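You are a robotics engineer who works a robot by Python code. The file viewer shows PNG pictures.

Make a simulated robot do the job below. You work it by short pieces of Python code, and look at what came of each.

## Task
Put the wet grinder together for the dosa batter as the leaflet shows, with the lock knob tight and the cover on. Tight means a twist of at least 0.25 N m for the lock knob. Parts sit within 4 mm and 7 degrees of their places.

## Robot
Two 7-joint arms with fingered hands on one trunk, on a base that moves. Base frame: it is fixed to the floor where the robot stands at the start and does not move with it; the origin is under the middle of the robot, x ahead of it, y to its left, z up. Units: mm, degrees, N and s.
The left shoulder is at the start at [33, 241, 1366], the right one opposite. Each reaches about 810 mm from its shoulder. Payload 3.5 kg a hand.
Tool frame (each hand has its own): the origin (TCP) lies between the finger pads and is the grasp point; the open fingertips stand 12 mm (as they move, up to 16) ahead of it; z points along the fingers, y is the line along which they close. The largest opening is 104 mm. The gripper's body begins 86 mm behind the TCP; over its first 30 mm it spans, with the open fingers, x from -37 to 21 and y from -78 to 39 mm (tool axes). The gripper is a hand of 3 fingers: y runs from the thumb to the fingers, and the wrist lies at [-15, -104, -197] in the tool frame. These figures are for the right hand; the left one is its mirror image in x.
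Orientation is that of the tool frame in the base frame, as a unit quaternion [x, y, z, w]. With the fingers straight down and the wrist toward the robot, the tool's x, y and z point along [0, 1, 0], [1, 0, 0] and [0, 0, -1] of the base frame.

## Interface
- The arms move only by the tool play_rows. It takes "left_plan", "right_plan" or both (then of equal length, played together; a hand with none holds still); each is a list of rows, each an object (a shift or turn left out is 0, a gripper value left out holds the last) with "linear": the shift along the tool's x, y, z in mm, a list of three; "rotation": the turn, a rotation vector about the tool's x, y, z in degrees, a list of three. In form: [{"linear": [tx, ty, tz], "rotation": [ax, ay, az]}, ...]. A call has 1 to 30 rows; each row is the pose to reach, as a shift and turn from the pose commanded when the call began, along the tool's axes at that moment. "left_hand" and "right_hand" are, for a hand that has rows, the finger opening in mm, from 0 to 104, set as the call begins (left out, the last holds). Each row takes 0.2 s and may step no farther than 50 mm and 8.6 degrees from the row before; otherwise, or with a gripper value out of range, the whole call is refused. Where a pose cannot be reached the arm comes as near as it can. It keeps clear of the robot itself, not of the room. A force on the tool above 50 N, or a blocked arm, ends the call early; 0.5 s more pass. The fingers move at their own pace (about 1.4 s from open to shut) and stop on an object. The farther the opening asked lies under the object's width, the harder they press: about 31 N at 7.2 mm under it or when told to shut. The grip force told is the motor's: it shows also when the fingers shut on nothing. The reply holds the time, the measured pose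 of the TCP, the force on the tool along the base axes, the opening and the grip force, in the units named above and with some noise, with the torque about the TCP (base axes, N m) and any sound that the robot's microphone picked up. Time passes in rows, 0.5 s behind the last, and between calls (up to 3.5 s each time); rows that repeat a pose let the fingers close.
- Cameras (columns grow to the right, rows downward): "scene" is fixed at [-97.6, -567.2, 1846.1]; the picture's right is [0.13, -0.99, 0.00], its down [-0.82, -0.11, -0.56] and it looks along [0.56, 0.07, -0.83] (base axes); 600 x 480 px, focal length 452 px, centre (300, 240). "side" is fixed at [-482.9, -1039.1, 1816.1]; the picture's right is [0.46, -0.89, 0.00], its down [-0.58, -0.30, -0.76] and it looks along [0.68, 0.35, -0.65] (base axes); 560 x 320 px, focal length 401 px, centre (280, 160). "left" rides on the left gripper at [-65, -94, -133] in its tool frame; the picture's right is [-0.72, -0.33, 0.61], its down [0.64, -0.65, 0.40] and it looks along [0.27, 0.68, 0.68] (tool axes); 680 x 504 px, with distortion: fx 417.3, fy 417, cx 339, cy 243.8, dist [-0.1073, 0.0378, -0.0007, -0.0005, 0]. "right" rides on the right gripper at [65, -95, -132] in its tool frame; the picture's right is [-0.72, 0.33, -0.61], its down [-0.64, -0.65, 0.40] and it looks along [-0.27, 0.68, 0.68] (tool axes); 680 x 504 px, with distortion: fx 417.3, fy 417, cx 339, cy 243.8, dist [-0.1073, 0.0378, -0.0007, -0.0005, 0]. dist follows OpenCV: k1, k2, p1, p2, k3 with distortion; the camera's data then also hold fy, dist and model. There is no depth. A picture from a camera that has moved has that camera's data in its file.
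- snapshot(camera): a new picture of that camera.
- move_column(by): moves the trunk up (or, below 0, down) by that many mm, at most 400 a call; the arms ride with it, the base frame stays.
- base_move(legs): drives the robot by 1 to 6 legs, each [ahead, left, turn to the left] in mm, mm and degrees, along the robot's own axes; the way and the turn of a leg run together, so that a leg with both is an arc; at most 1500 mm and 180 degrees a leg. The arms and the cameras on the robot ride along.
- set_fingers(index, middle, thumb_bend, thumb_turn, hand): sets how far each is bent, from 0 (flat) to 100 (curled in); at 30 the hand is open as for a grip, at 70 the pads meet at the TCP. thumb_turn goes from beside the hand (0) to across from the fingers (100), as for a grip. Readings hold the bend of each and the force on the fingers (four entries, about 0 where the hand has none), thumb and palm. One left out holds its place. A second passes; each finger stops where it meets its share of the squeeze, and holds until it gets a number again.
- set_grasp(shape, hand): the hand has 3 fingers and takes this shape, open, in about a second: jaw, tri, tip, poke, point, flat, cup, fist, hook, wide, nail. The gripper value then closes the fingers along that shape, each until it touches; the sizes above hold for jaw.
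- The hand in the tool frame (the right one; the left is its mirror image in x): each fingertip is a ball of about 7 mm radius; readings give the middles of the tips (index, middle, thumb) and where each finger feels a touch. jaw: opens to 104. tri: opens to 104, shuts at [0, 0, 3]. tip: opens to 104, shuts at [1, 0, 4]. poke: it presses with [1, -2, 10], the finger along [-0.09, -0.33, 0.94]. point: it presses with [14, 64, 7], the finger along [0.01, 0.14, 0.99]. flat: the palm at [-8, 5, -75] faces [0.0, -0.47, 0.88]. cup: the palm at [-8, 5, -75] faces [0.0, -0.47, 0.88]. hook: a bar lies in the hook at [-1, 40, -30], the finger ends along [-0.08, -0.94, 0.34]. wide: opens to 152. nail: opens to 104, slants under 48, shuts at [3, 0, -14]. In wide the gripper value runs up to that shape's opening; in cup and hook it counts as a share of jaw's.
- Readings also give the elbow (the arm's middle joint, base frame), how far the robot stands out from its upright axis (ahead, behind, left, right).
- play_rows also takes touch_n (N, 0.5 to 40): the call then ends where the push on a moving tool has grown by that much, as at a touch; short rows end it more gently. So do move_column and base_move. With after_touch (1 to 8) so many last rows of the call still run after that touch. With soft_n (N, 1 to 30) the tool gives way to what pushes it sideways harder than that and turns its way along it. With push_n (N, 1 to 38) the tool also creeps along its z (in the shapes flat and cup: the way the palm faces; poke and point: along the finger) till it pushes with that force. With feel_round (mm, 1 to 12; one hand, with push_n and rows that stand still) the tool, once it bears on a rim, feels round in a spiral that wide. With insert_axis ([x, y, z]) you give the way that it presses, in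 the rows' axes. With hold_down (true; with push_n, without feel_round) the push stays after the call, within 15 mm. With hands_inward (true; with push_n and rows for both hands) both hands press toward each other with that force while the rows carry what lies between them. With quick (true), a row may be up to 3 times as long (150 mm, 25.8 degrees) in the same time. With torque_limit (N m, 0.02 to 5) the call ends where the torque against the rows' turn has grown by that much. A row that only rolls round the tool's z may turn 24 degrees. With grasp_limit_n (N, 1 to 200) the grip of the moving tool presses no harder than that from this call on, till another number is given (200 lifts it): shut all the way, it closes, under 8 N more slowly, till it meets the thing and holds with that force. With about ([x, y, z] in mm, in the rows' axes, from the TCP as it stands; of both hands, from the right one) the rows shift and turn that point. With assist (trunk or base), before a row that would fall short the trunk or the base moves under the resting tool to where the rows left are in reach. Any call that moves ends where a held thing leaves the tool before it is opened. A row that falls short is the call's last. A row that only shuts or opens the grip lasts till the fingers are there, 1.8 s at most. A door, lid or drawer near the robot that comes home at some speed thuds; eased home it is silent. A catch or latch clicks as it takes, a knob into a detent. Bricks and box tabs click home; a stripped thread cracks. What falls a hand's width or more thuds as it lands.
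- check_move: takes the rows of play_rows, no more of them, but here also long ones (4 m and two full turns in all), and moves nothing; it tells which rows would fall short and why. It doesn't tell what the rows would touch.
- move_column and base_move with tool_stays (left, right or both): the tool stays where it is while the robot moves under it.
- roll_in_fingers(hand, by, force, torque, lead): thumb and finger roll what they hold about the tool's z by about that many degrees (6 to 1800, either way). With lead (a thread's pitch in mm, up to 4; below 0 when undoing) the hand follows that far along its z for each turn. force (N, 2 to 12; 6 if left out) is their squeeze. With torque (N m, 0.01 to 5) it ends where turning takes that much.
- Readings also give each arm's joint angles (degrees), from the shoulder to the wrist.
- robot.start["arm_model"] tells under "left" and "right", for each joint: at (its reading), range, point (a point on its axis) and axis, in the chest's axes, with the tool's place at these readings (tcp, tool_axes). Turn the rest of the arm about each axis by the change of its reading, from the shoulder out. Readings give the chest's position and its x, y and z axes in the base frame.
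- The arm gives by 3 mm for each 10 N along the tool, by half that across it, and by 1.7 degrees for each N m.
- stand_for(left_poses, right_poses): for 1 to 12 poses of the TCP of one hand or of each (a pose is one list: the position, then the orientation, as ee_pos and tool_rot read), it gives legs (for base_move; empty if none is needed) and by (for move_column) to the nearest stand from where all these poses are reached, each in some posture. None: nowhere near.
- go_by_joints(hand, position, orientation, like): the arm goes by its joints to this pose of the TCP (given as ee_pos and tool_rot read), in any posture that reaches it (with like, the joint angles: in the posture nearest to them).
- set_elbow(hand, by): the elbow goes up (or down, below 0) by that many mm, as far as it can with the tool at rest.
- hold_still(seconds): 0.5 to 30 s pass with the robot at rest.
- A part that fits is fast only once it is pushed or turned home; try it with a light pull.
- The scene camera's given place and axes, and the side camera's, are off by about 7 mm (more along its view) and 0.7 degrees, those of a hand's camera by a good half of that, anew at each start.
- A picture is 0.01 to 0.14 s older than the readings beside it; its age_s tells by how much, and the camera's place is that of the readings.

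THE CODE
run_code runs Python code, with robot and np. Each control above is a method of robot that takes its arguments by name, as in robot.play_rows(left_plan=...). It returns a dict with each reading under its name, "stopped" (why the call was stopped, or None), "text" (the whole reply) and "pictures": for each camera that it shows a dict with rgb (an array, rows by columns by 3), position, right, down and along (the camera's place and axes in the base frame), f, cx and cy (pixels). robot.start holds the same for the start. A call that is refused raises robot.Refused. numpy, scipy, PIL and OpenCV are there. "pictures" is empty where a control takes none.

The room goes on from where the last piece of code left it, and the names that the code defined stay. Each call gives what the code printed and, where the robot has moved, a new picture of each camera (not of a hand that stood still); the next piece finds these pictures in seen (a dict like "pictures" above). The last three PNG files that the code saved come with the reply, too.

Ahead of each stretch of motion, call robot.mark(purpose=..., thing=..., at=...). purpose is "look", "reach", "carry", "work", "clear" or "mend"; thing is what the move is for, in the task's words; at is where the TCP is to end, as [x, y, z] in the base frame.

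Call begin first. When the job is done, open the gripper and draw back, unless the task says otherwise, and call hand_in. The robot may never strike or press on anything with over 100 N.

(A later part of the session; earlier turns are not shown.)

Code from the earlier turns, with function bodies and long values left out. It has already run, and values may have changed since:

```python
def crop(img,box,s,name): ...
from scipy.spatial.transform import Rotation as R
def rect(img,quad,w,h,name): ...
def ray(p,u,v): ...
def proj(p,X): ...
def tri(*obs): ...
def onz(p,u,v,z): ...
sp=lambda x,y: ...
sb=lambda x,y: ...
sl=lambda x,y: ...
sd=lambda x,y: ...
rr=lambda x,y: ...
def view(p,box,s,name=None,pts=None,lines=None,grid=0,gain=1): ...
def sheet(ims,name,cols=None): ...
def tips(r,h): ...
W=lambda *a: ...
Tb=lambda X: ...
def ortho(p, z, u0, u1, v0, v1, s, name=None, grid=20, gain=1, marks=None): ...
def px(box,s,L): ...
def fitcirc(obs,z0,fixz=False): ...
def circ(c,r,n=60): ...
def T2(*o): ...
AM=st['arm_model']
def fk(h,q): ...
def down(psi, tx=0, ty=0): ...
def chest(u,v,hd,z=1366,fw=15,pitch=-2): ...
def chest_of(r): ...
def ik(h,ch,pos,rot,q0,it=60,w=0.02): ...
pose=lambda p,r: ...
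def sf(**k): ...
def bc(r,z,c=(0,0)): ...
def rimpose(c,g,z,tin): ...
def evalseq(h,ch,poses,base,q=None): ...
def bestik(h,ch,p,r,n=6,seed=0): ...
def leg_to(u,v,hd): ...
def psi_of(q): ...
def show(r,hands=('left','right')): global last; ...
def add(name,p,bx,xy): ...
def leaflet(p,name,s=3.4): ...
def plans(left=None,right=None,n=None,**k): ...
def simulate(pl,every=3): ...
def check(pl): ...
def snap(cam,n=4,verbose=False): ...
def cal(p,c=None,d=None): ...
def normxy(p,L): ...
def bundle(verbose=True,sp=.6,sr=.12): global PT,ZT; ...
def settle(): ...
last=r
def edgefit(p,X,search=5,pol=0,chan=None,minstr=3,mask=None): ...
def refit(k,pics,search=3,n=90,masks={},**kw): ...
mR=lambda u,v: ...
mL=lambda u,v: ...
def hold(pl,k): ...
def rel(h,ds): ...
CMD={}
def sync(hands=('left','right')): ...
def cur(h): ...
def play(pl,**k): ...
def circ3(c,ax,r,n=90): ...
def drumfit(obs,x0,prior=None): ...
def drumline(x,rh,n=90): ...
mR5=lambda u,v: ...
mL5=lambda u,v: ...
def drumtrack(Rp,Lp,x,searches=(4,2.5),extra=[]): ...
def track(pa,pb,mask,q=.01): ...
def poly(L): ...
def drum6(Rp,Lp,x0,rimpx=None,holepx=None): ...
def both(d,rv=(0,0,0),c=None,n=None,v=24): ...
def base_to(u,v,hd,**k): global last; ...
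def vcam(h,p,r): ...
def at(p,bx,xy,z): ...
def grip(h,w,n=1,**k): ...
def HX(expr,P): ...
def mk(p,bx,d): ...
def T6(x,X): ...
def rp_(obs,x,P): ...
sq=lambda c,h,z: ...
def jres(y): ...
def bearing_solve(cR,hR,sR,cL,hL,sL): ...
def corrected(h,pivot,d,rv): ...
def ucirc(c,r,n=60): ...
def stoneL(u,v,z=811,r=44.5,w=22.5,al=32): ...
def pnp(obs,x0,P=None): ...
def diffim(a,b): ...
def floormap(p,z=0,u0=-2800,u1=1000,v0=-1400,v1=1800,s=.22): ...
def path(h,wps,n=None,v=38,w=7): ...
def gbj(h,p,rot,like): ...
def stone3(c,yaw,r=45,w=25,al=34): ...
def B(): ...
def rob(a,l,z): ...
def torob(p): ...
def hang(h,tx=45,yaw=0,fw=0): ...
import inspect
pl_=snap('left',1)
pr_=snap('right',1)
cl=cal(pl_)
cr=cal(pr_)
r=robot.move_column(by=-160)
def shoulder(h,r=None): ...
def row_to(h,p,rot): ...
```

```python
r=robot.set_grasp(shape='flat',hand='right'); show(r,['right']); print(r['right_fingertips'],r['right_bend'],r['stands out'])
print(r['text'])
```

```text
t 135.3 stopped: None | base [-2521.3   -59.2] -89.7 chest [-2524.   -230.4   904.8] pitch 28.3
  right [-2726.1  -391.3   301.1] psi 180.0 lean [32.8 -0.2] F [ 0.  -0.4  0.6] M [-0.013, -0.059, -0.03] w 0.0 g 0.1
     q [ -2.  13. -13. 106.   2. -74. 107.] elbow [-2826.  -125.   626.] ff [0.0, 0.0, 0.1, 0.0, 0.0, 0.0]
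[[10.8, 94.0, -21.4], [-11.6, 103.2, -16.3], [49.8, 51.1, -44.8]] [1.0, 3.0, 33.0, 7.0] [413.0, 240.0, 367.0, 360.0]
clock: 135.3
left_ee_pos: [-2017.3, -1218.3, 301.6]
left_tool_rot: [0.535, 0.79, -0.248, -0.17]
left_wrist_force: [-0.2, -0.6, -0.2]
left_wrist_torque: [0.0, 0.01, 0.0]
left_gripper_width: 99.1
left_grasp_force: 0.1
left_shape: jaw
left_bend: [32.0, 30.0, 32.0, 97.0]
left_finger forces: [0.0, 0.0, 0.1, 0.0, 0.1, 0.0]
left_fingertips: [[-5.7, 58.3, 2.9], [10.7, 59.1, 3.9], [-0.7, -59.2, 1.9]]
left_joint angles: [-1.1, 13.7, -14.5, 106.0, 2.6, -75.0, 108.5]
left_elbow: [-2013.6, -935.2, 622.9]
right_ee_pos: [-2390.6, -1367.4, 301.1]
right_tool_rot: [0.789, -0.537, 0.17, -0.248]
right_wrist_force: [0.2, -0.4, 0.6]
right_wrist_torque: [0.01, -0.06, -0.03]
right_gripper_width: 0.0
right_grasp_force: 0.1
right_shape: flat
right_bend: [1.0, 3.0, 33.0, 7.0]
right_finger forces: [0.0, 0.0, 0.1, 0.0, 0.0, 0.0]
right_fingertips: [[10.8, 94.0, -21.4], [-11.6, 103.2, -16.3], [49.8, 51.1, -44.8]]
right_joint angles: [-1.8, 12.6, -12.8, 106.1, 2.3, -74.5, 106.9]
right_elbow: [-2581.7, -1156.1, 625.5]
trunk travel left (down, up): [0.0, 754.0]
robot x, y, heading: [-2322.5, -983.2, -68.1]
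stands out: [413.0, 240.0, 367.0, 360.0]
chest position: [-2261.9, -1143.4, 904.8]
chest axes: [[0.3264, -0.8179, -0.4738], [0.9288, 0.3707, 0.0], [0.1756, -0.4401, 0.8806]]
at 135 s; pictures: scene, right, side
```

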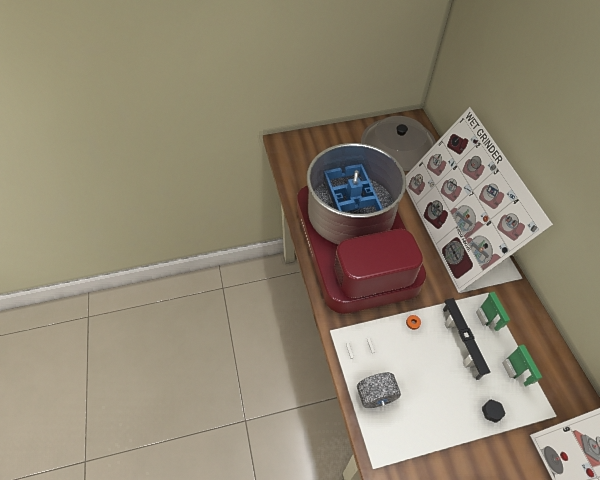

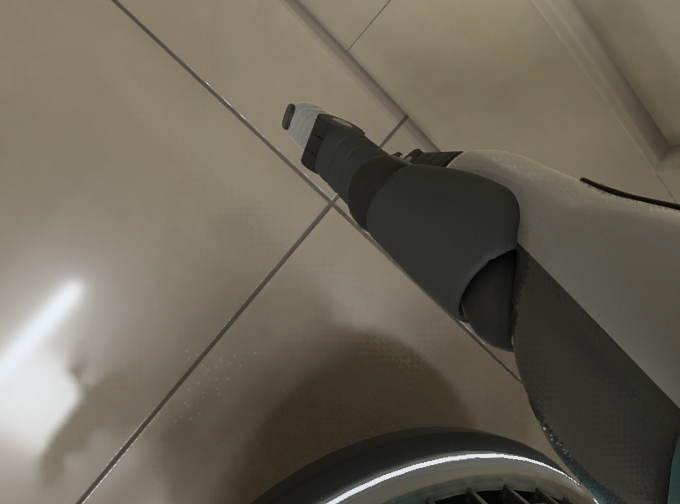

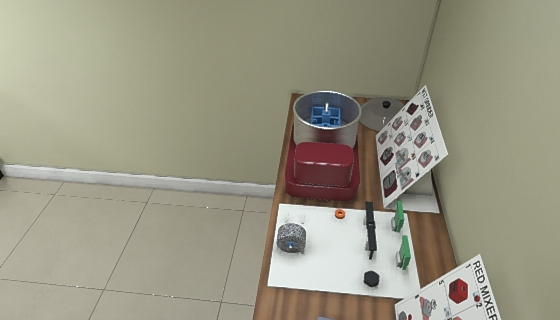

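```python
r=robot.set_fingers(hand='right',index=2,middle=12,thumb_bend=30,thumb_turn=97); show(r,['right']); print(r['right_fingertips'],r['right_bend'],r['stands out'])
WR={'right':np.array([-15,-104,-197.]),'left':np.array([15,-104,-197.])}
print(np.linalg.norm(np.array(r['right_fingertips'])-WR['right'],axis=1))
for h in ('left','right'):
    x,Rm,P,Ax=fk(h,AM[h]['at']); print(h,Rm.T@(P[5]-x),Rm.T@(P[6]-x),Rm.T@Ax[6], np.linalg.norm(P[3]-P[1]),np.linalg.norm(P[5]-P[3]))
    for q4 in (2,5,10,15,20,25,30):
        q=np.array(AM[h]['at']);q[3]=q4; P=fk(h,q)[2]; print(q4,round(np.linalg.norm(P[5]-P[1]),1),end='; ')
    print()
```

```text
t 136.6 stopped: None | base [-2521.3   -59.2] -89.7 chest [-2524.   -230.4   904.8] pitch 28.3
  right [-2726.1  -391.2   301. ] psi 180.0 lean [32.8 -0.2] F [-0.2  1.2 -0.4] M [0.002, 0.032, 0.0] w 112.6 g 0.0
     q [ -2.  13. -13. 106.   2. -74. 107.] elbow [-2826.  -125.   626.] ff [0.1, 0.0, 0.0, 0.0, 0.0, 0.0]
[[10.8, 93.0, -20.1], [-10.5, 89.2, -4.6], [74.2, -18.9, -17.7]] [2.0, 12.0, 33.0, 41.0] [416.0, 240.0, 367.0, 360.0]
[266.  272.7 217.6]
left [  15.1 -104.5 -197.3] [  15.   -71.4 -153.3] [-0.  -0.6 -0.8] 302.9825242485117 279.85533762999773
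2 580.9; 5 582.0; 10 582.8; 15 582.5; 20 581.2; 25 578.7; 30 575.1; 
right [ -15.1 -104.4 -197.3] [ -15.1  -71.3 -153.3] [0.  0.6 0.8] 302.9731011162542 279.8700770000251
2 580.9; 5 582.0; 10 582.8; 15 582.5; 20 581.2; 25 578.7; 30 575.1;
at 137 s; pictures: scene, right, side
```

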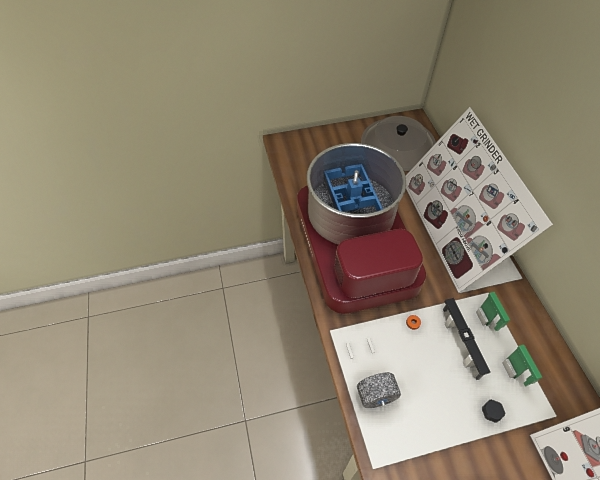

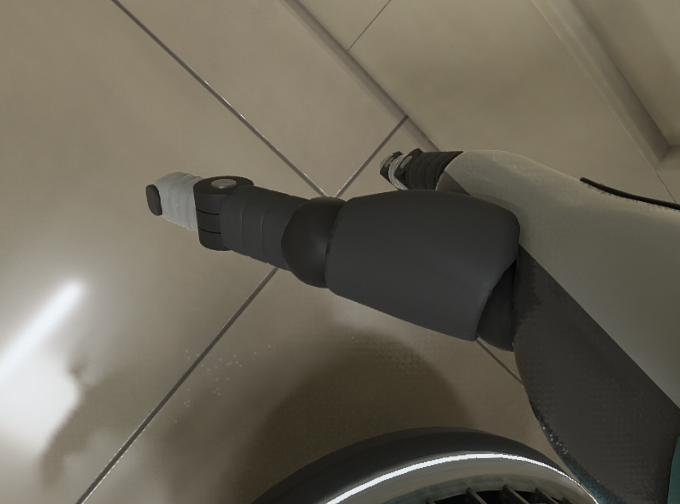

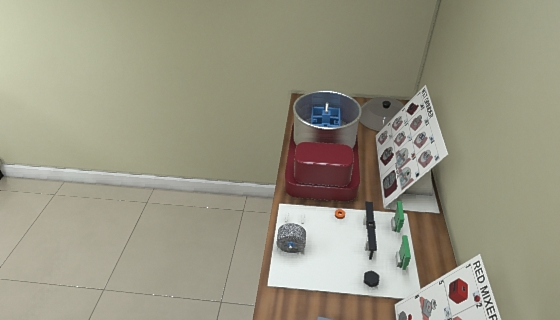

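```python
MT={'right':np.array([-10.5,89.2,-4.6]),'left':np.array([10.5,89.2,-4.6])}
def aim(h,tip,palm,d=None,sh=None):
    """TCP pose that puts the middle fingertip at tip (table frame), hand along d, palm facing yaw palm"""
    tip=np.array(tip,float); a=MT[h]-WR[h]; a/=np.linalg.norm(a)
    n=np.array([0,-a[2],a[1]]); n-=a*(n@a); n/=np.linalg.norm(n)
    d=tip-(shoulder(h) if sh is None else sh) if d is None else np.array(d,float); d=d/np.linalg.norm(d)
    m=np.array([np.cos(np.radians(palm)),np.sin(np.radians(palm)),0]); m-=d*(m@d); m/=np.linalg.norm(m)
    M=np.c_[W(d),W(m),np.cross(W(d),W(m))]@np.c_[a,n,np.cross(a,n)].T; rot=R.from_matrix(M)
    return tip-Tb(rot.apply(MT[h])),rot
def tipof(h,r=None,i=1):
    r=r or last; return Tb(np.array(r[h+'_ee_pos'])+R.from_quat(r[h+'_tool_rot']).apply(r[h+'_fingertips'][i]))
def ctip(h): return Tb(CMD[h][0]+CMD[h][1].apply(MT[h]))
print(tipof('right'),ctip('right'))
hd=B()[2]
p,rot=aim('right',rob(265,-285,130),hd+125)
pl=plans(right=[(p,rot)]); simulate(pl); check(pl)
```

```text
[-2801.8  -380.7   253.6] [-2800.9  -380.2   252.9]
right 7 rows
   2 [-2732.  -351.   254.] 0 40 [ -2.  17. -16.  96.   6. -61.  96.] elb [-2845.  -124.   631.]
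   5 [-2740.  -296.   189.] 0 44 [  2.  21. -25.  76.  12. -42.  80.] elb [-2861.  -145.   628.]
   6 [-2741.  -291.   183.] 0 44 [  2.  21. -26.  74.  12. -41.  78.] elb [-2861.  -148.   627.]
every row is in reach
right fingertips at the last pose, as now bent (base frame): [[-2478.0, -1358.0, 140.0], [-2489.0, -1335.0, 130.0], [-2379.0, -1318.0, 211.0]]
at 137 s; pictures: scene, side
```

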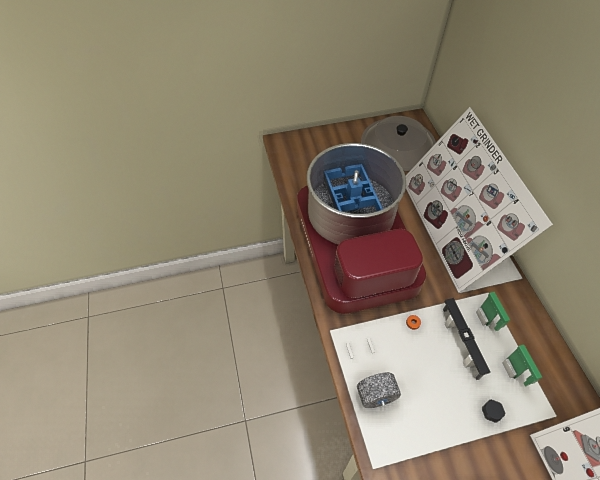

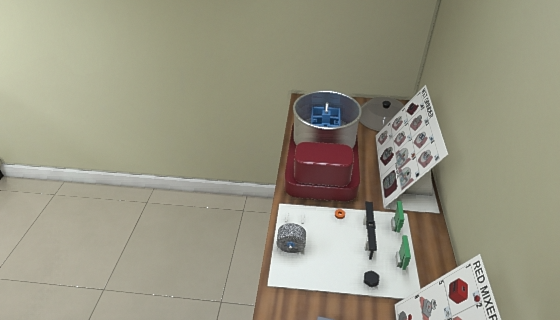

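```python
r=play(pl); print(r['stands out'],r['right_fingertips'],torob(Tb(r['right_elbow'])),tipof('right'))
```

```text
t 138.5 stopped: None | base [-2521.3   -59.2] -89.7 chest [-2524.   -230.4   904.8] pitch 28.3
  right [-2743.2  -291.    184.3] psi -143.2 lean [30.6 19.7] F [-0.1 -0.3 -0.4] M [0.009, 0.05, 0.06] w 140.3 g 0.1
     q [  2.  21. -26.  74.  12. -40.  78.] elbow [-2858.  -148.   629.] ff [0.0, 0.0, 0.0, 0.0, 0.0, 0.1]
  >> right joints allow a turn about the tool's z of: [90.0, -80.0]
[413.0, 240.0, 367.0, 408.0] [[10.9, 93.4, -21.1], [-10.5, 89.2, -4.6], [4.9, -59.5, 1.5]] [  86.5 -337.5  628.9] [-2806.9  -325.3   131. ]
at 138 s; pictures: scene, right, side
```

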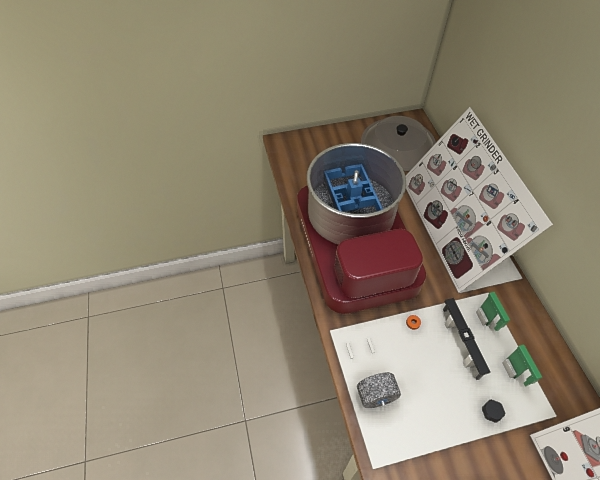

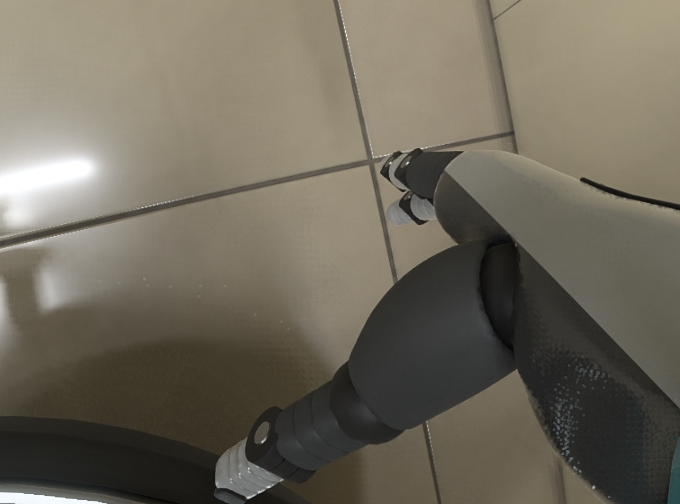

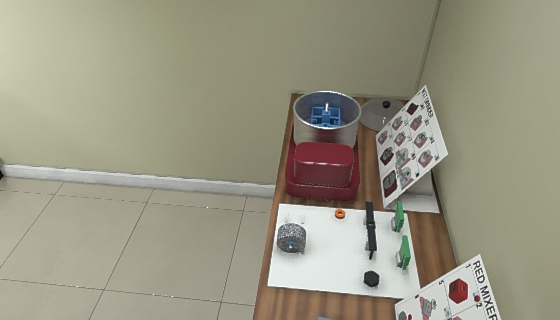

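```python
p=cal(seen['right']|{'cam':'right'})
for uv in [(490,10),(513,130),(560,480),(371,160),(0,243),(338,0),(438,500)]: print(uv,Tb(onz(p,*uv,0)).round())
r=robot.set_elbow(hand='right',by=-9); show(r,['right']); print(r['stands out'],torob(Tb(r['right_elbow'])))
```

```text
(490, 10) [-2990.  -479.     0.]
(513, 130) [-2990.  -365.     0.]
(560, 480) [-2982.    22.     0.]
(371, 160) [-2841.  -365.     0.]
(0, 243) [-2542.  -367.     0.]
(338, 0) [-2844.  -503.     0.]
(438, 500) [-2836.   -21.     0.]
t 139.4 stopped: None | base [-2521.3   -59.2] -89.7 chest [-2523.2  -230.9   905.9] pitch 28.2
  right [-2742.7  -291.2   184.4] psi -143.2 lean [30.7 19.6] F [-0.1 -0.6 -0.2] M [-0.026, -0.011, -0.03] w 140.2 g 0.1
     q [ -1.  12. -12.  74.  11. -42.  63.] elbow [-2822.  -130.   625.] ff [0.1, 0.0, 0.0, 0.1, 0.0, 0.0]
[413.0, 240.0, 367.0, 357.0] [  69.6 -301.3  624.9]
at 139 s; pictures: scene, side
```

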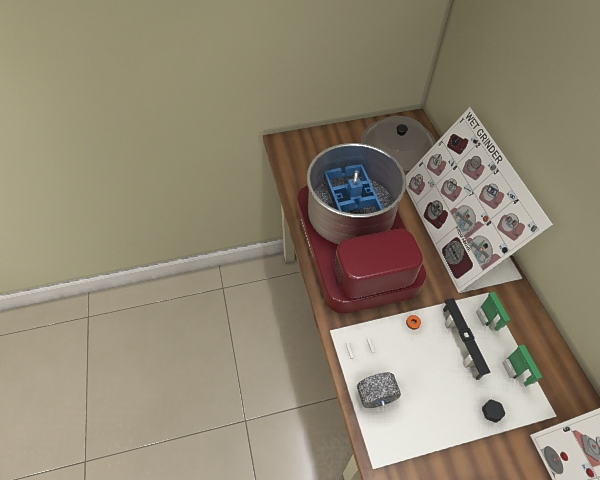

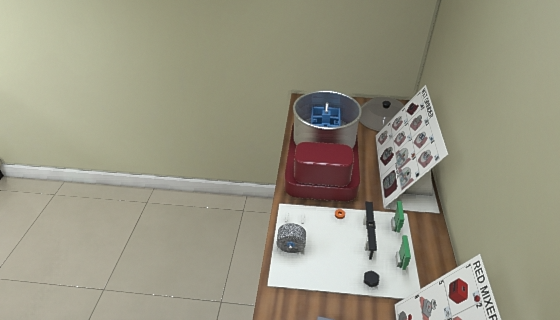

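```python
robot.mark(purpose='mend',thing='fallen roller stone',at=[float(a) for a in W(-2780,-1010,184)])
r=base_to(-2595,-735,-78); print(r['stands out'],tipof('right'))
pr_=cal(snap('right',3)); ST=np.array([-2842,-1060,45.]); 
view(pr_,(0,0,680,504),1.6,'a.png',lines=stone3(ST,57),grid=50)
```

```text
t 143.0 stopped: None | base [-2598.1  -734.8] -78.3 chest [-2565.4  -901.4   906. ] pitch 28.3
  left [-2339.1 -1018.9   300.6] psi 11.4 lean [-32.2  -6.2] F [ 0.2 -0.7 -0.3] M [0.026, 0.065, 0.03] w 99.1 g 0.0
     q [ -1.  14. -14. 106.   3. -75. 108.] elbow [-2289.  -740.   625.] ff [0.0, 0.0, 0.0, 0.1, 0.1, 0.0]
  right [-2769.3 -1004.    183.4] psi -131.8 lean [26.1 25.3] F [ 1.1 -0.3  0. ] M [0.017, -0.039, -0.03] w 140.7 g 0.0
     q [ -1.  12. -12.  74.  11. -42.  63.] elbow [-2878.  -861.   624.] ff [0.0, 0.1, 0.0, 0.0, 0.0, 0.0]
[413.0, 240.0, 367.0, 358.0] [-2825.  -1050.2   130.1]
at 143 s; pictures: scene, right, left, side, a.png
```

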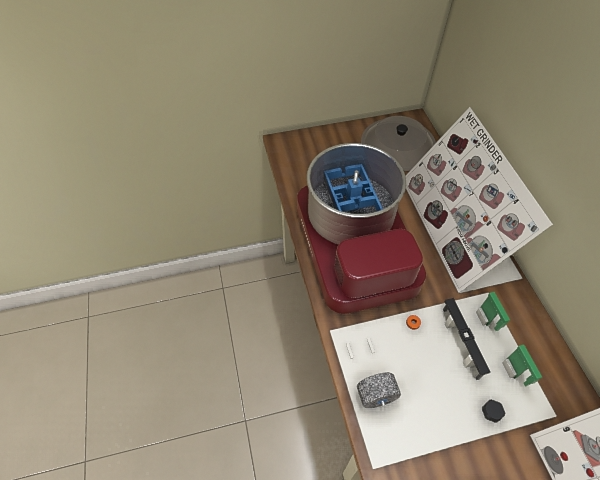

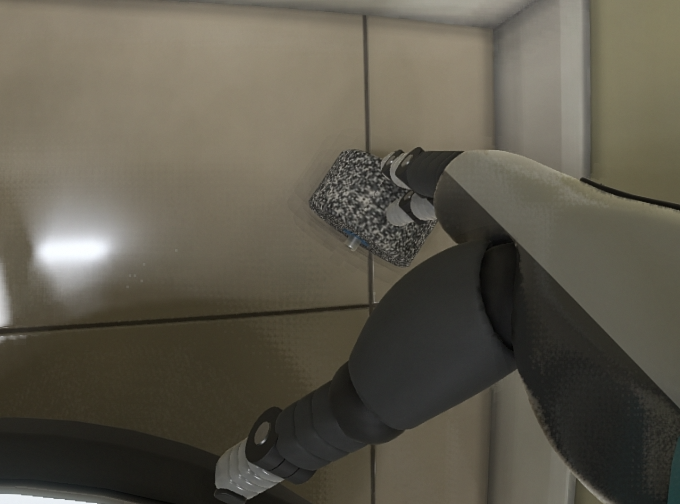

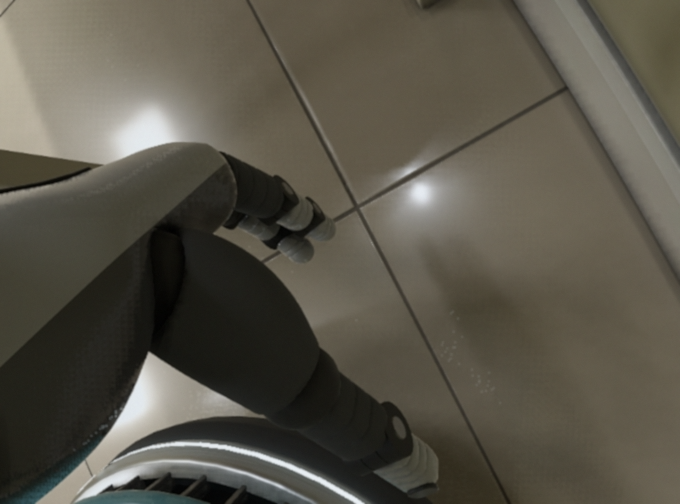

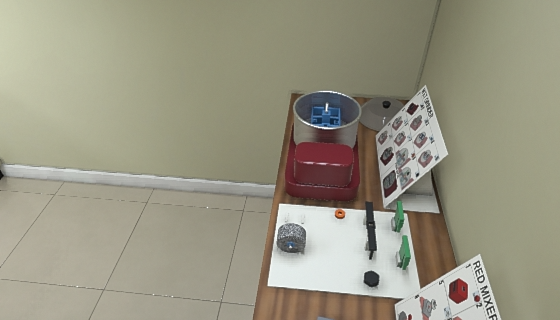

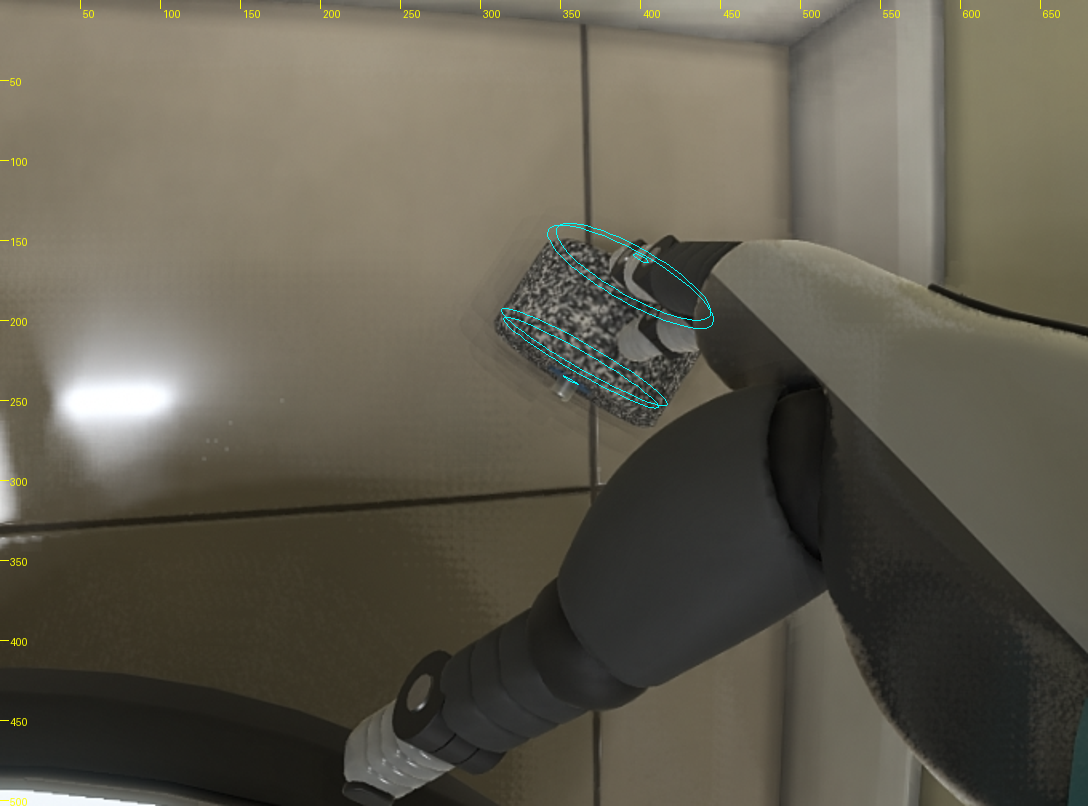

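```python
ST=np.array([-2838,-1052,45.]); YW=56
view(pr_,(280,120,470,290),5,'a.png',lines=stone3(ST,YW),grid=10,gain=1.4)
for uv in [(494,30),(492,480),(370,304),(200,12)]: print(uv,Tb(onz(pr_,*uv,0)).round())
print(Tb(pr_['position']))
pl_=cal(seen['left']|{'cam':'left'})
for uv in [(515,0),(568,88),(679,280),(425,7)]: print(uv,Tb(onz(pl_,*uv,0)).round())
for uv in [(50,419),(150,428),(210,452),(290,495)]: print(uv,[round(np.linalg.norm(torob(Tb(onz(pr_,*uv,z)))[:2])) for z in (0,30,60,100,150)])
```

```text
(494, 30) [-2979. -1218.     0.]
(492, 480) [-2978.  -765.     0.]
(370, 304) [-2847.  -968.     0.]
(200, 12) [-2714. -1214.     0.]
[-2736.6 -1054.5   348.1]
(515, 0) [-2138. -1229.    -0.]
(568, 88) [-2248. -1226.     0.]
(679, 280) [-2466. -1223.     0.]
(425, 7) [-2088. -1149.     0.]
(50, 419) [162, 174, 188, 208, 234]
(150, 428) [154, 171, 187, 210, 238]
(210, 452) [154, 169, 185, 207, 235]
(290, 495) [179, 186, 194, 209, 232]
at 143 s; pictures: a.png
```

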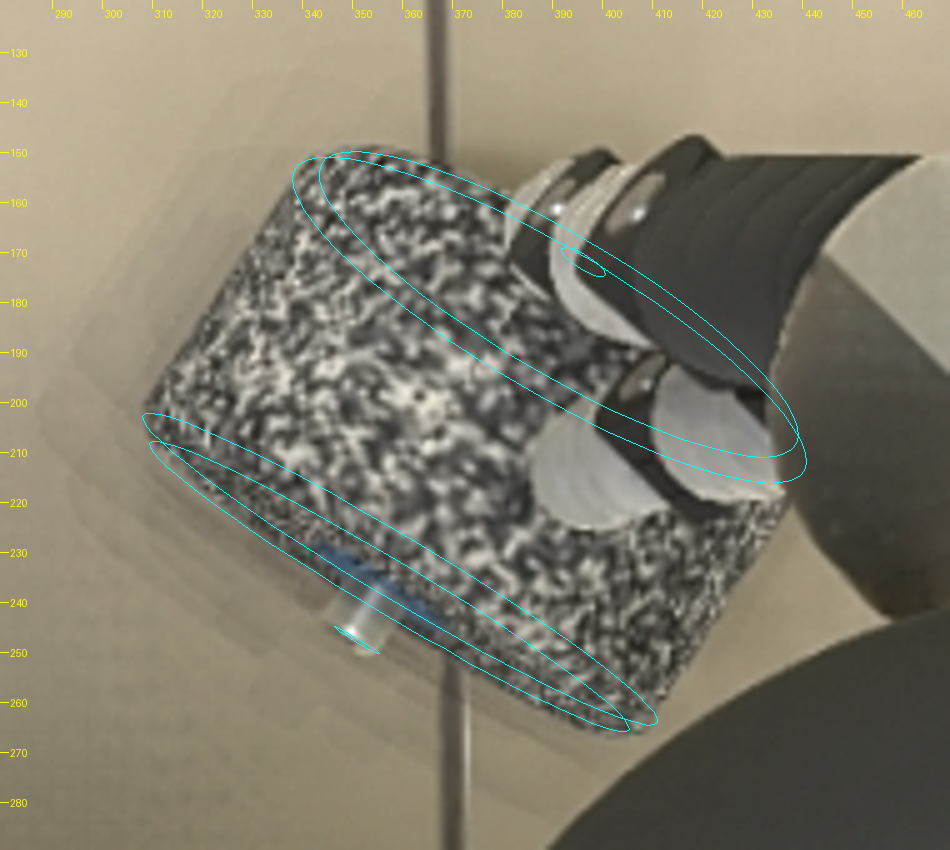

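```python
def ae(y): y=np.radians(y); return np.array([np.cos(y),np.sin(y),0]),np.array([np.sin(y),-np.cos(y),0])
def zz(p,z): return np.array([p[0],p[1],z],float)
a_,e_=ae(YW)
wps=[aim('right',zz(ST-42*a_+30*e_,112),56),aim('right',zz(ST-44*a_+30*e_,80),56),aim('right',zz(ST-41*a_+30*e_,57),56)]
pl=plans(right=wps,v=22); simulate(pl,2); check(pl)
```

```text
right 7 rows
   1 [-2779. -1029.   177.] 0 38 [  3.  15. -15.  71.  11. -41.  61.] elb [-2885.  -885.   618.]
   3 [-2788. -1047.   149.] 0 38 [ 11.  15. -18.  58.  13. -35.  58.] elb [-2876.  -920.   608.]
   5 [-2787. -1047.   111.] 0 30 [ 22.  11. -23.  32.  20. -22.  51.] elb [-2843.  -972.   597.]
   6 [-2787. -1046.   106.] 0 24 [ 25.  10. -24.  26.  24. -18.  48.] elb [-2833.  -986.   596.]
every row is in reach
right fingertips at the last pose, as now bent (base frame): [[-2215.0, -2085.0, 69.0], [-2233.0, -2068.0, 58.0], [-2193.0, -1949.0, 141.0]]
at 143 s; pictures: scene, side
```

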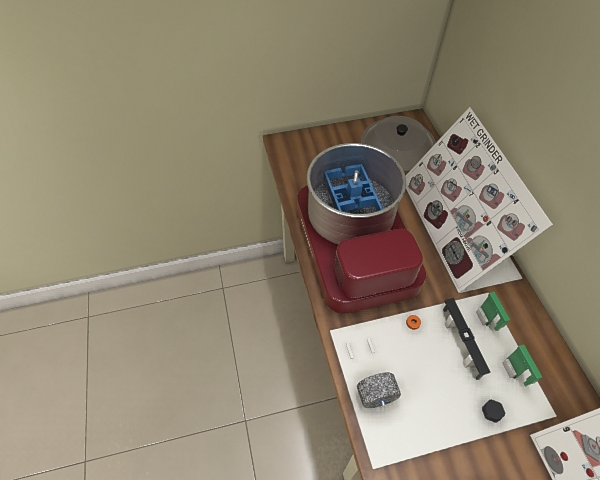

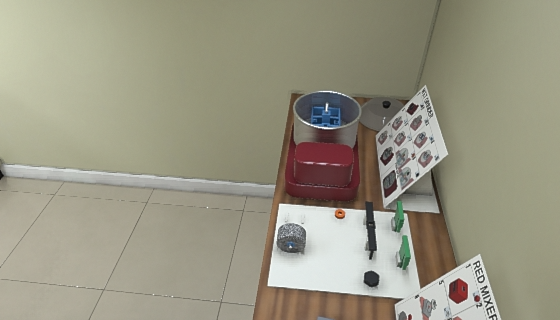

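```python
r=play(hold(pl,1)); print(tipof('right'),ctip('right'),r['stands out'])
pr_=cal(snap('right',2)); view(pr_,(200,80,520,400),3,'a.png',lines=stone3(ST,YW),pts=[W(tipof('right'))],grid=20,gain=1.4)
```

```text
t 144.7 stopped: None | base [-2598.1  -734.2] -78.3 chest [-2566.3  -900.2   904.6] pitch 28.2
  right [-2786.9 -1042.7   106.8] psi -122.6 lean [20.6 27. ] F [-0.3  0.2 -0.6] M [-0.018, -0.046, 0.0] w 141.1 g 0.1
     q [ 25.   9. -20.  26.  23. -19.  44.] elbow [-2833.  -981.   596.] ff [0.1, 0.0, 0.1, 0.0, 0.1, 0.0]
  >> right joints allow a turn about the tool's z of: [20.0, 0.0]
[-2836.1 -1099.5    57.4] [-2836.1 -1102.8    57. ] [413.0, 240.0, 367.0, 339.0]
at 145 s; pictures: scene, right, side, a.png
```

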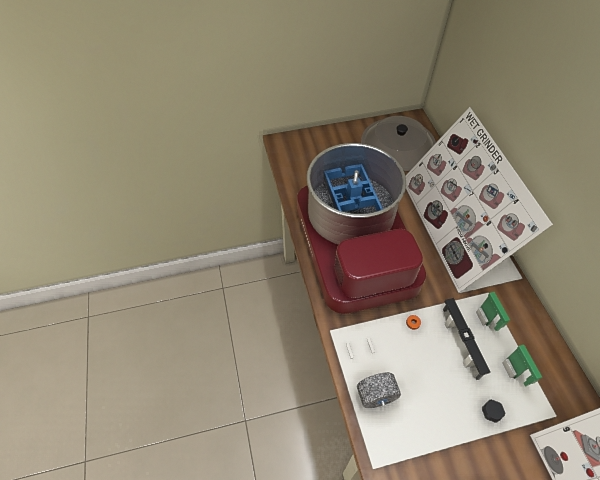

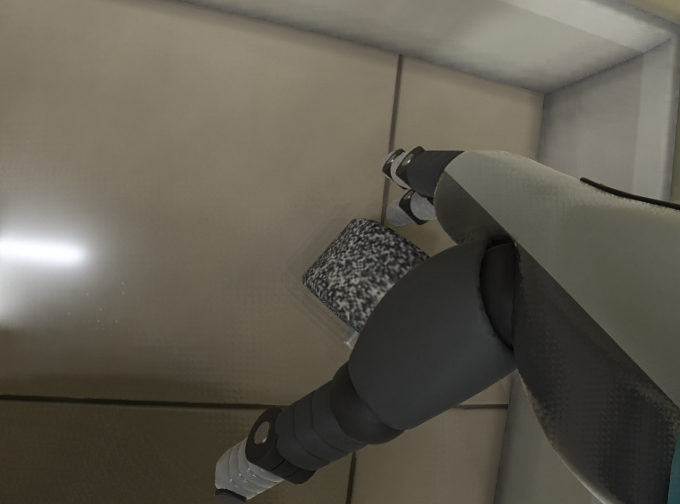

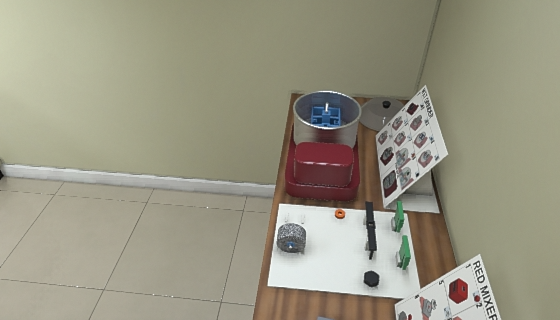

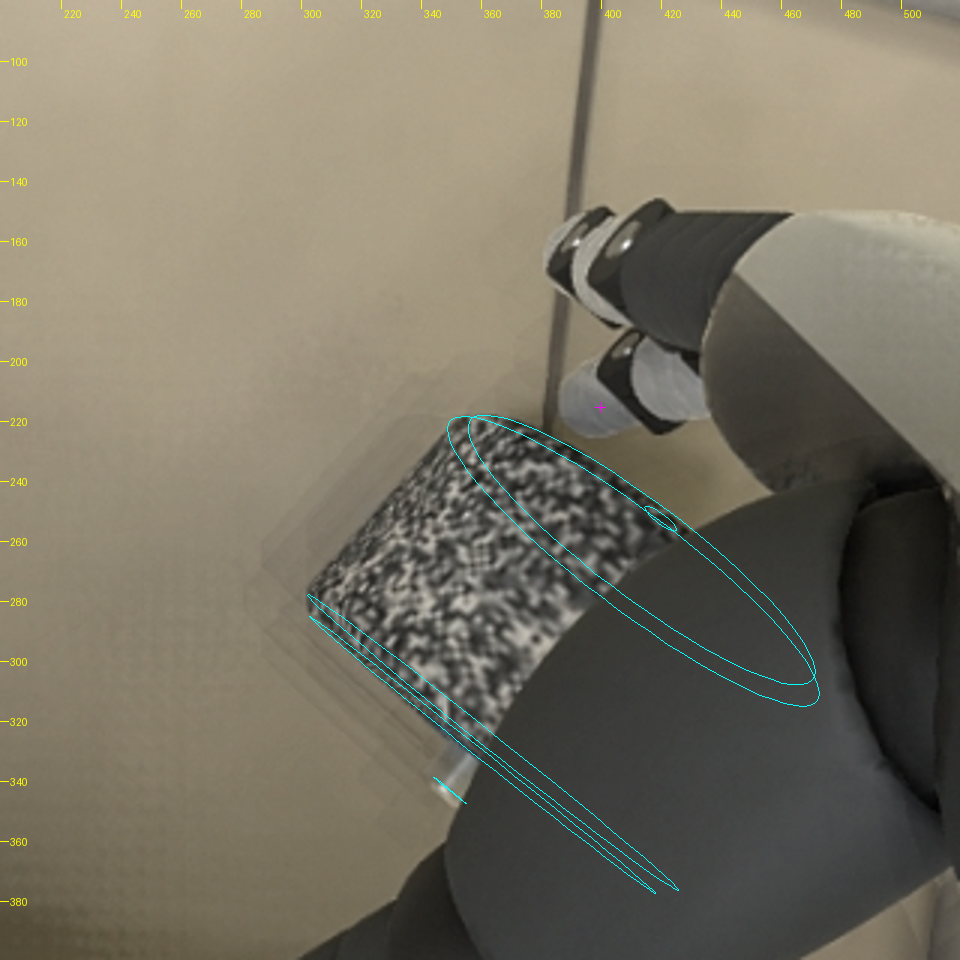

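```python
def rz(v,d): return R.from_euler('z',d,degrees=True).apply(v)
Pv=ST+12*a_-6*e_; f0=ST-32*a_+29*e_
wps=[aim('right',zz(Pv+rz(f0-Pv,t),56),56+t*.7) for t in (0,10,20,30,40)]
pl=plans(right=wps,v=6,w=4); simulate(pl,4); check(pl)
r=play(pl,touch_n=9); print(tipof('right'),ctip('right'))
pr_=cal(snap('right',2)); S2=Pv+rz(ST-Pv,40); view(pr_,(200,80,520,400),3,'a.png',lines=stone3(S2,YW+40),pts=[W(tipof('right'))],grid=20,gain=1.4); print(S2)
```

```text
right 10 rows
   3 [-2780. -1031.   106.] 0 27 [ 24.   9. -24.  29.  20. -21.  45.] elb [-2834.  -975.   594.]
   7 [-2778. -1012.   106.] 0 29 [ 23.  10. -32.  31.  16. -22.  40.] elb [-2835.  -972.   594.]
   9 [-2779. -1007.   107.] 0 30 [ 23.  10. -35.  32.  16. -23.  39.] elb [-2836.  -971.   595.]
every row is in reach
right fingertips at the last pose, as now bent (base frame): [[-2180.0, -2039.0, 67.0], [-2205.0, -2031.0, 57.0], [-2222.0, -1909.0, 143.0]]
t 147.2 stopped: None | base [-2598.1  -734.2] -78.3 chest [-2566.4  -900.2   904.6] pitch 28.2
  right [-2780.  -1004.5   107.4] psi -96.2 lean [ 3.8 34.5] F [ 0.4 -1.2  0.5] M [-0.095, 0.005, 0.01] w 142.2 g 0.9
     q [ 23.   9. -29.  30.  14. -22.  34.] elbow [-2831.  -973.   596.] ff [0.1, 1.8, 0.1, 0.0, 0.0, 0.0]
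  >> right joints allow a turn about the tool's z of: [30.0, 0.0]
[-2799.8 -1082.     58.6] [-2796.9 -1078.8    56. ]
[-2829. -1050.    45.]
at 148 s; pictures: scene, right, side, a.png
```

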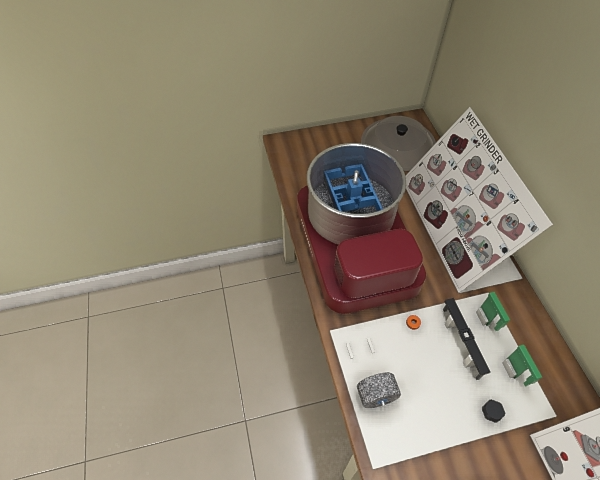

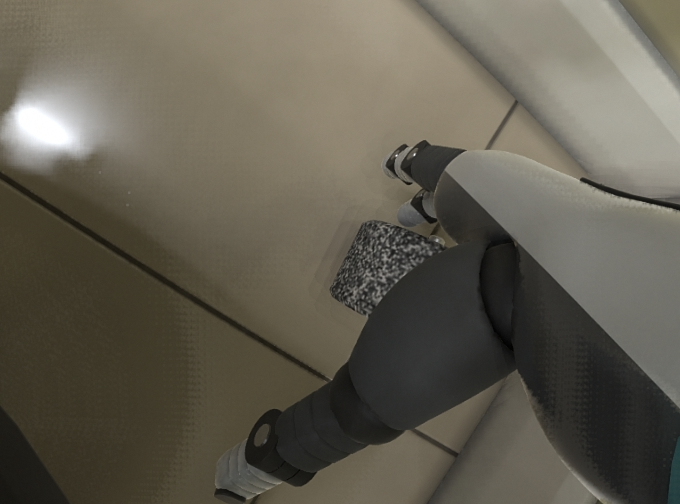

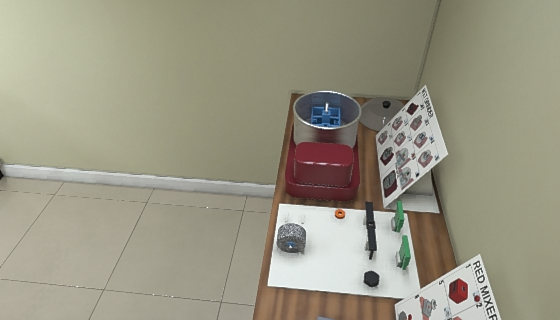

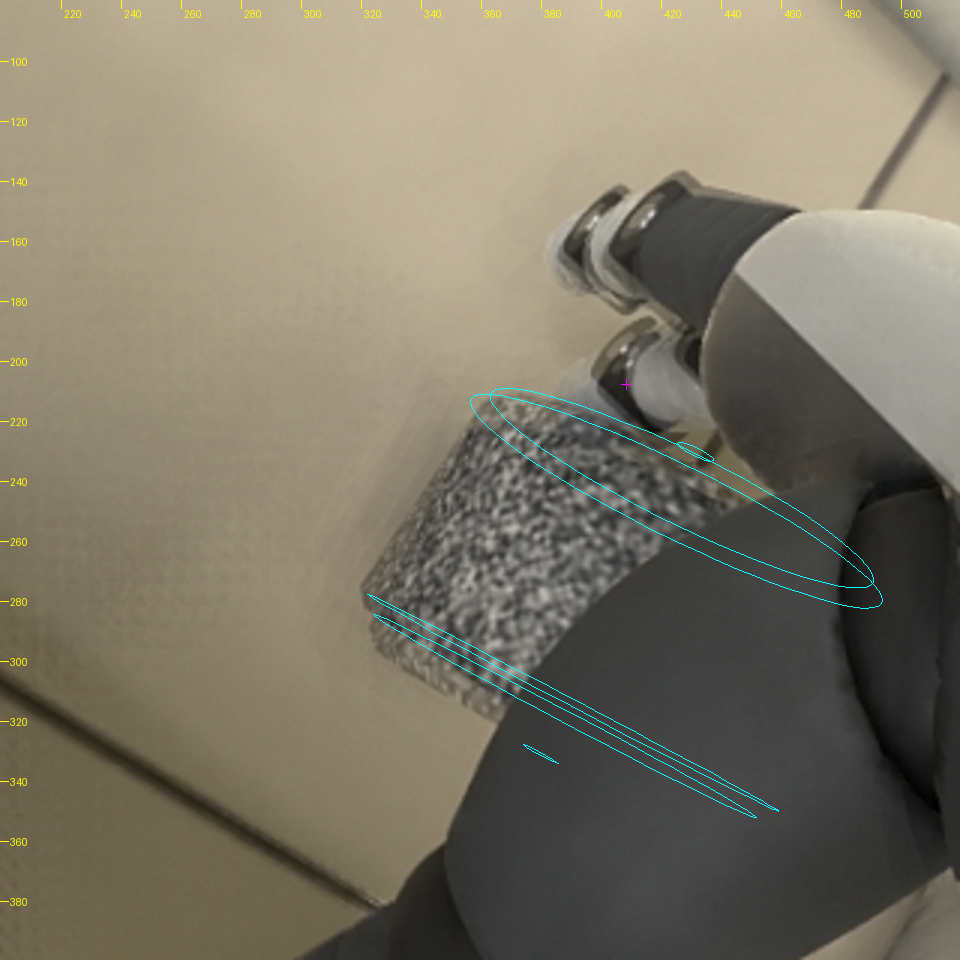

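```python
print(r['right_fingertips'],r['right_bend'])
pr_=cal(snap('right',2))
from scipy.spatial import ConvexHull
from scipy.optimize import least_squares
def stone_pts(c,yaw,r=45,w=25,ch=4):
    t=np.linspace(0,2*np.pi,120,endpoint=False); a,e=ae(yaw)
    return np.concatenate([c+s*ww*a+rr*(np.cos(t)[:,None]*e+np.sin(t)[:,None]*np.array([0,0,1.])) for s in(1,-1) for ww,rr in((w-ch,r),(w,r-ch),(w-1.2,r-1.2))])
def fit_stone(obs,c0,y0,fz=False):
    def res(x):
        out=[]
        for p,pts in obs:
            H=ConvexHull(proj(p,W(stone_pts(np.array([x[0],x[1],x[3] if fz else c0[2]]),x[2])))).equations
            out+=list((np.array(pts,float)@H[:,:2].T+H[:,2]).max(1))
        return out
    s=least_squares(res,[c0[0],c0[1],y0]+([c0[2]] if fz else []),diff_step=1e-4); print(s.x.round(1).tolist(),np.round(s.fun,1).tolist()); return np.array([s.x[0],s.x[1],s.x[3] if fz else c0[2]]),s.x[2]
view(pr_,(300,180,470,350),5,'a.png',lines=stone3(S2,YW+40),grid=10,gain=1.4)
```

```text
[[11.1, 95.4, -23.5], [-11.3, 92.5, -9.1], [3.6, -60.1, 1.0]] [1.0, 10.0, 32.0, 99.0]
at 148 s; pictures: a.png
```

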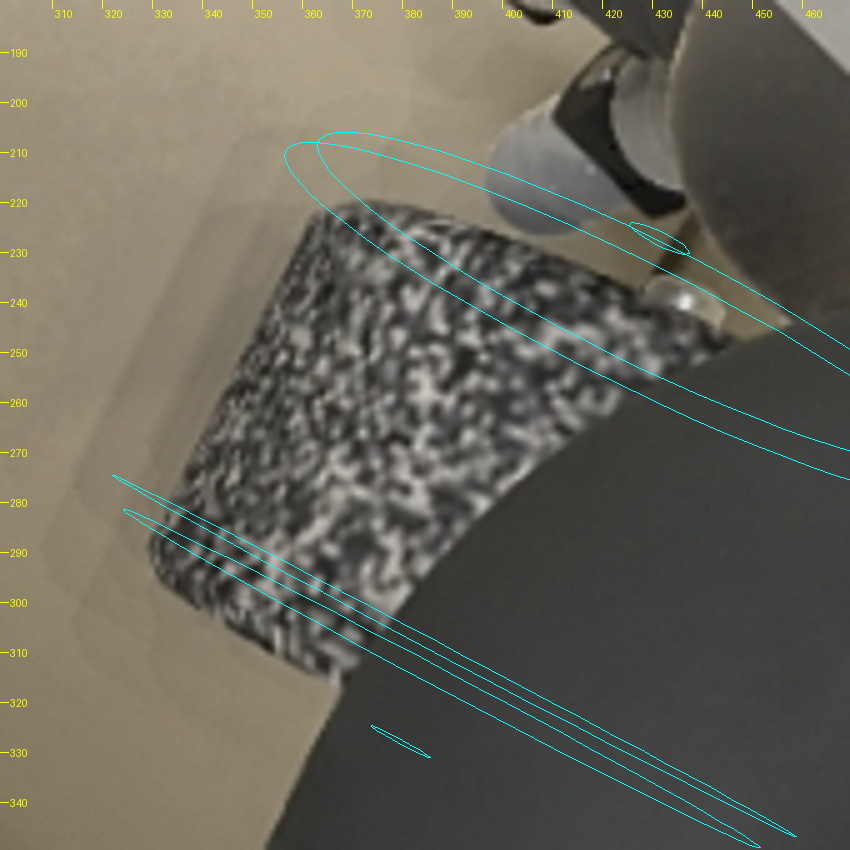

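```python
S2,Y2=fit_stone([(pr_,[(359,226),(345,255),(331,283),(375,219.5),(400,226),(420,234),(340,303),(360,314)])],S2,96)
p2=cal(snap('right',2))
view(p2,(300,180,470,350),5,'a.png',lines=stone3(S2,Y2),pts=[W(ctip('right'))],grid=10,gain=1.4)
a_,e_=ae(Y2); print((ctip('right')-S2)@a_,(ctip('right')-S2)@e_)
```

```text
[-2836.1, -1047.0, 98.4] [-0.5, -0.4, 0.2, 0.6, 0.8, 0.4, 1.1, 0.7]
-37.205442451161254 34.16277904565646
at 148 s; pictures: a.png
```

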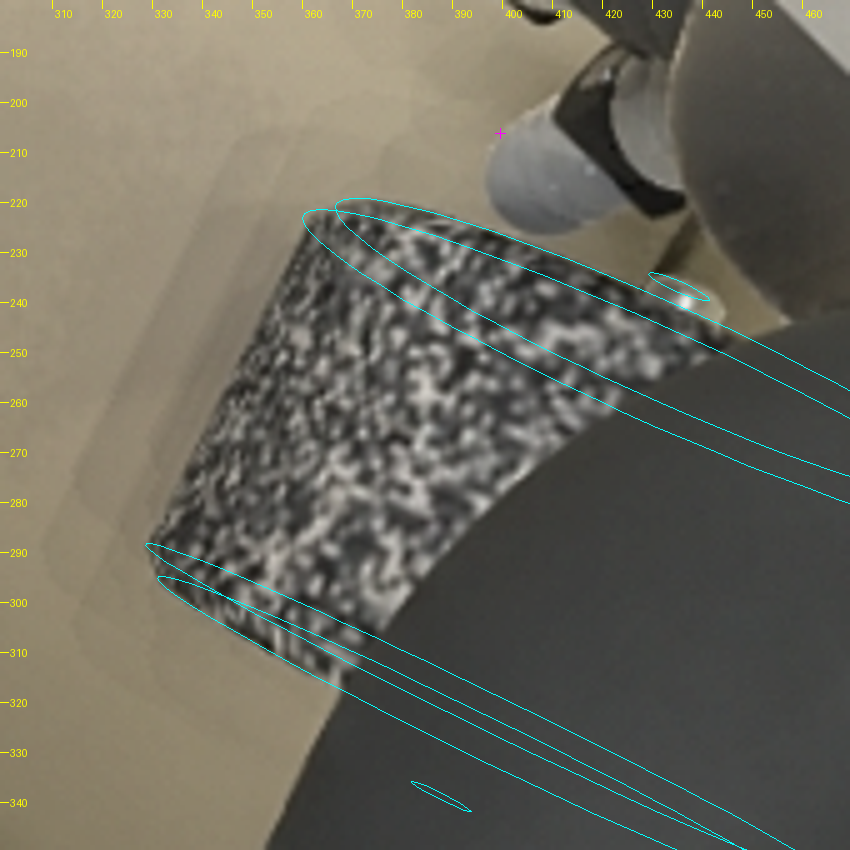

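```python
r=robot.hold_still(seconds=0.5); show(r,['right']); print(r['right_fingertips'],r['right_bend'],tipof('right'),ctip('right'),Tb(CMD['right'][0]))
print([l for l in r['text'].split('\n') if 'touch' in l])
print(proj(p2,W(tipof('right'))))
```

```text
t 148.8 stopped: None | base [-2598.1  -734.2] -78.3 chest [-2566.4  -900.2   904.6] pitch 28.2
  right [-2779.  -1003.8   106.3] psi -96.2 lean [ 4.  34.6] F [ 0.1  0.2 -0.1] M [-0.019, 0.007, -0.02] w 141.2 g 0.0
     q [ 23.   9. -29.  30.  14. -22.  34.] elbow [-2831.  -973.   596.] ff [0.0, 0.1, 0.0, 0.0, 0.0, 0.1]
[[11.3, 94.3, -22.3], [-10.2, 89.2, -5.7], [3.6, -60.1, 1.0]] [2.0, 12.0, 32.0, 99.0] [-2797.2 -1076.4    56.5] [-2796.9 -1078.8    56. ] [-2778.5 -1006.8   106.6]
[]
[[398.1 210. ]]
at 149 s; pictures: scene, side
```

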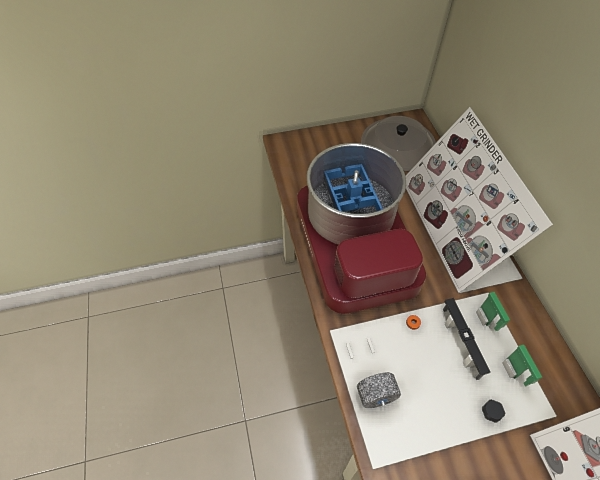

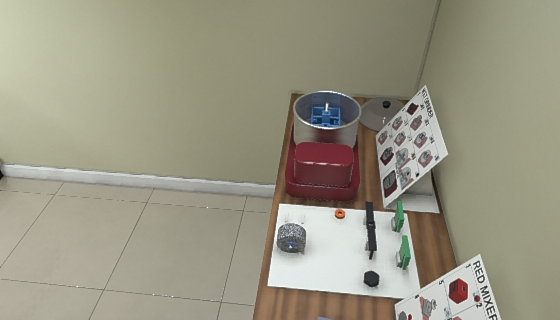

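```python
sync()
p2=cal(snap('right',2))
view(p2,(300,180,470,350),5,'a.png',lines=stone3(S2,Y2),pts=[W(ctip('right'))],grid=10,gain=1.4)
a_,e_=ae(Y2); print((ctip('right')-S2)@a_,(ctip('right')-S2)@e_)
```

```text
cmd left [-2339.4 -1017.3   300.8] 11.6 [-32.2, -6.32]
cmd right [-2778.9 -1004.8   107. ] -96.23 [3.76, 34.67]
-35.206325631030545 34.011708164171196
at 149 s; pictures: scene, side, a.png
```

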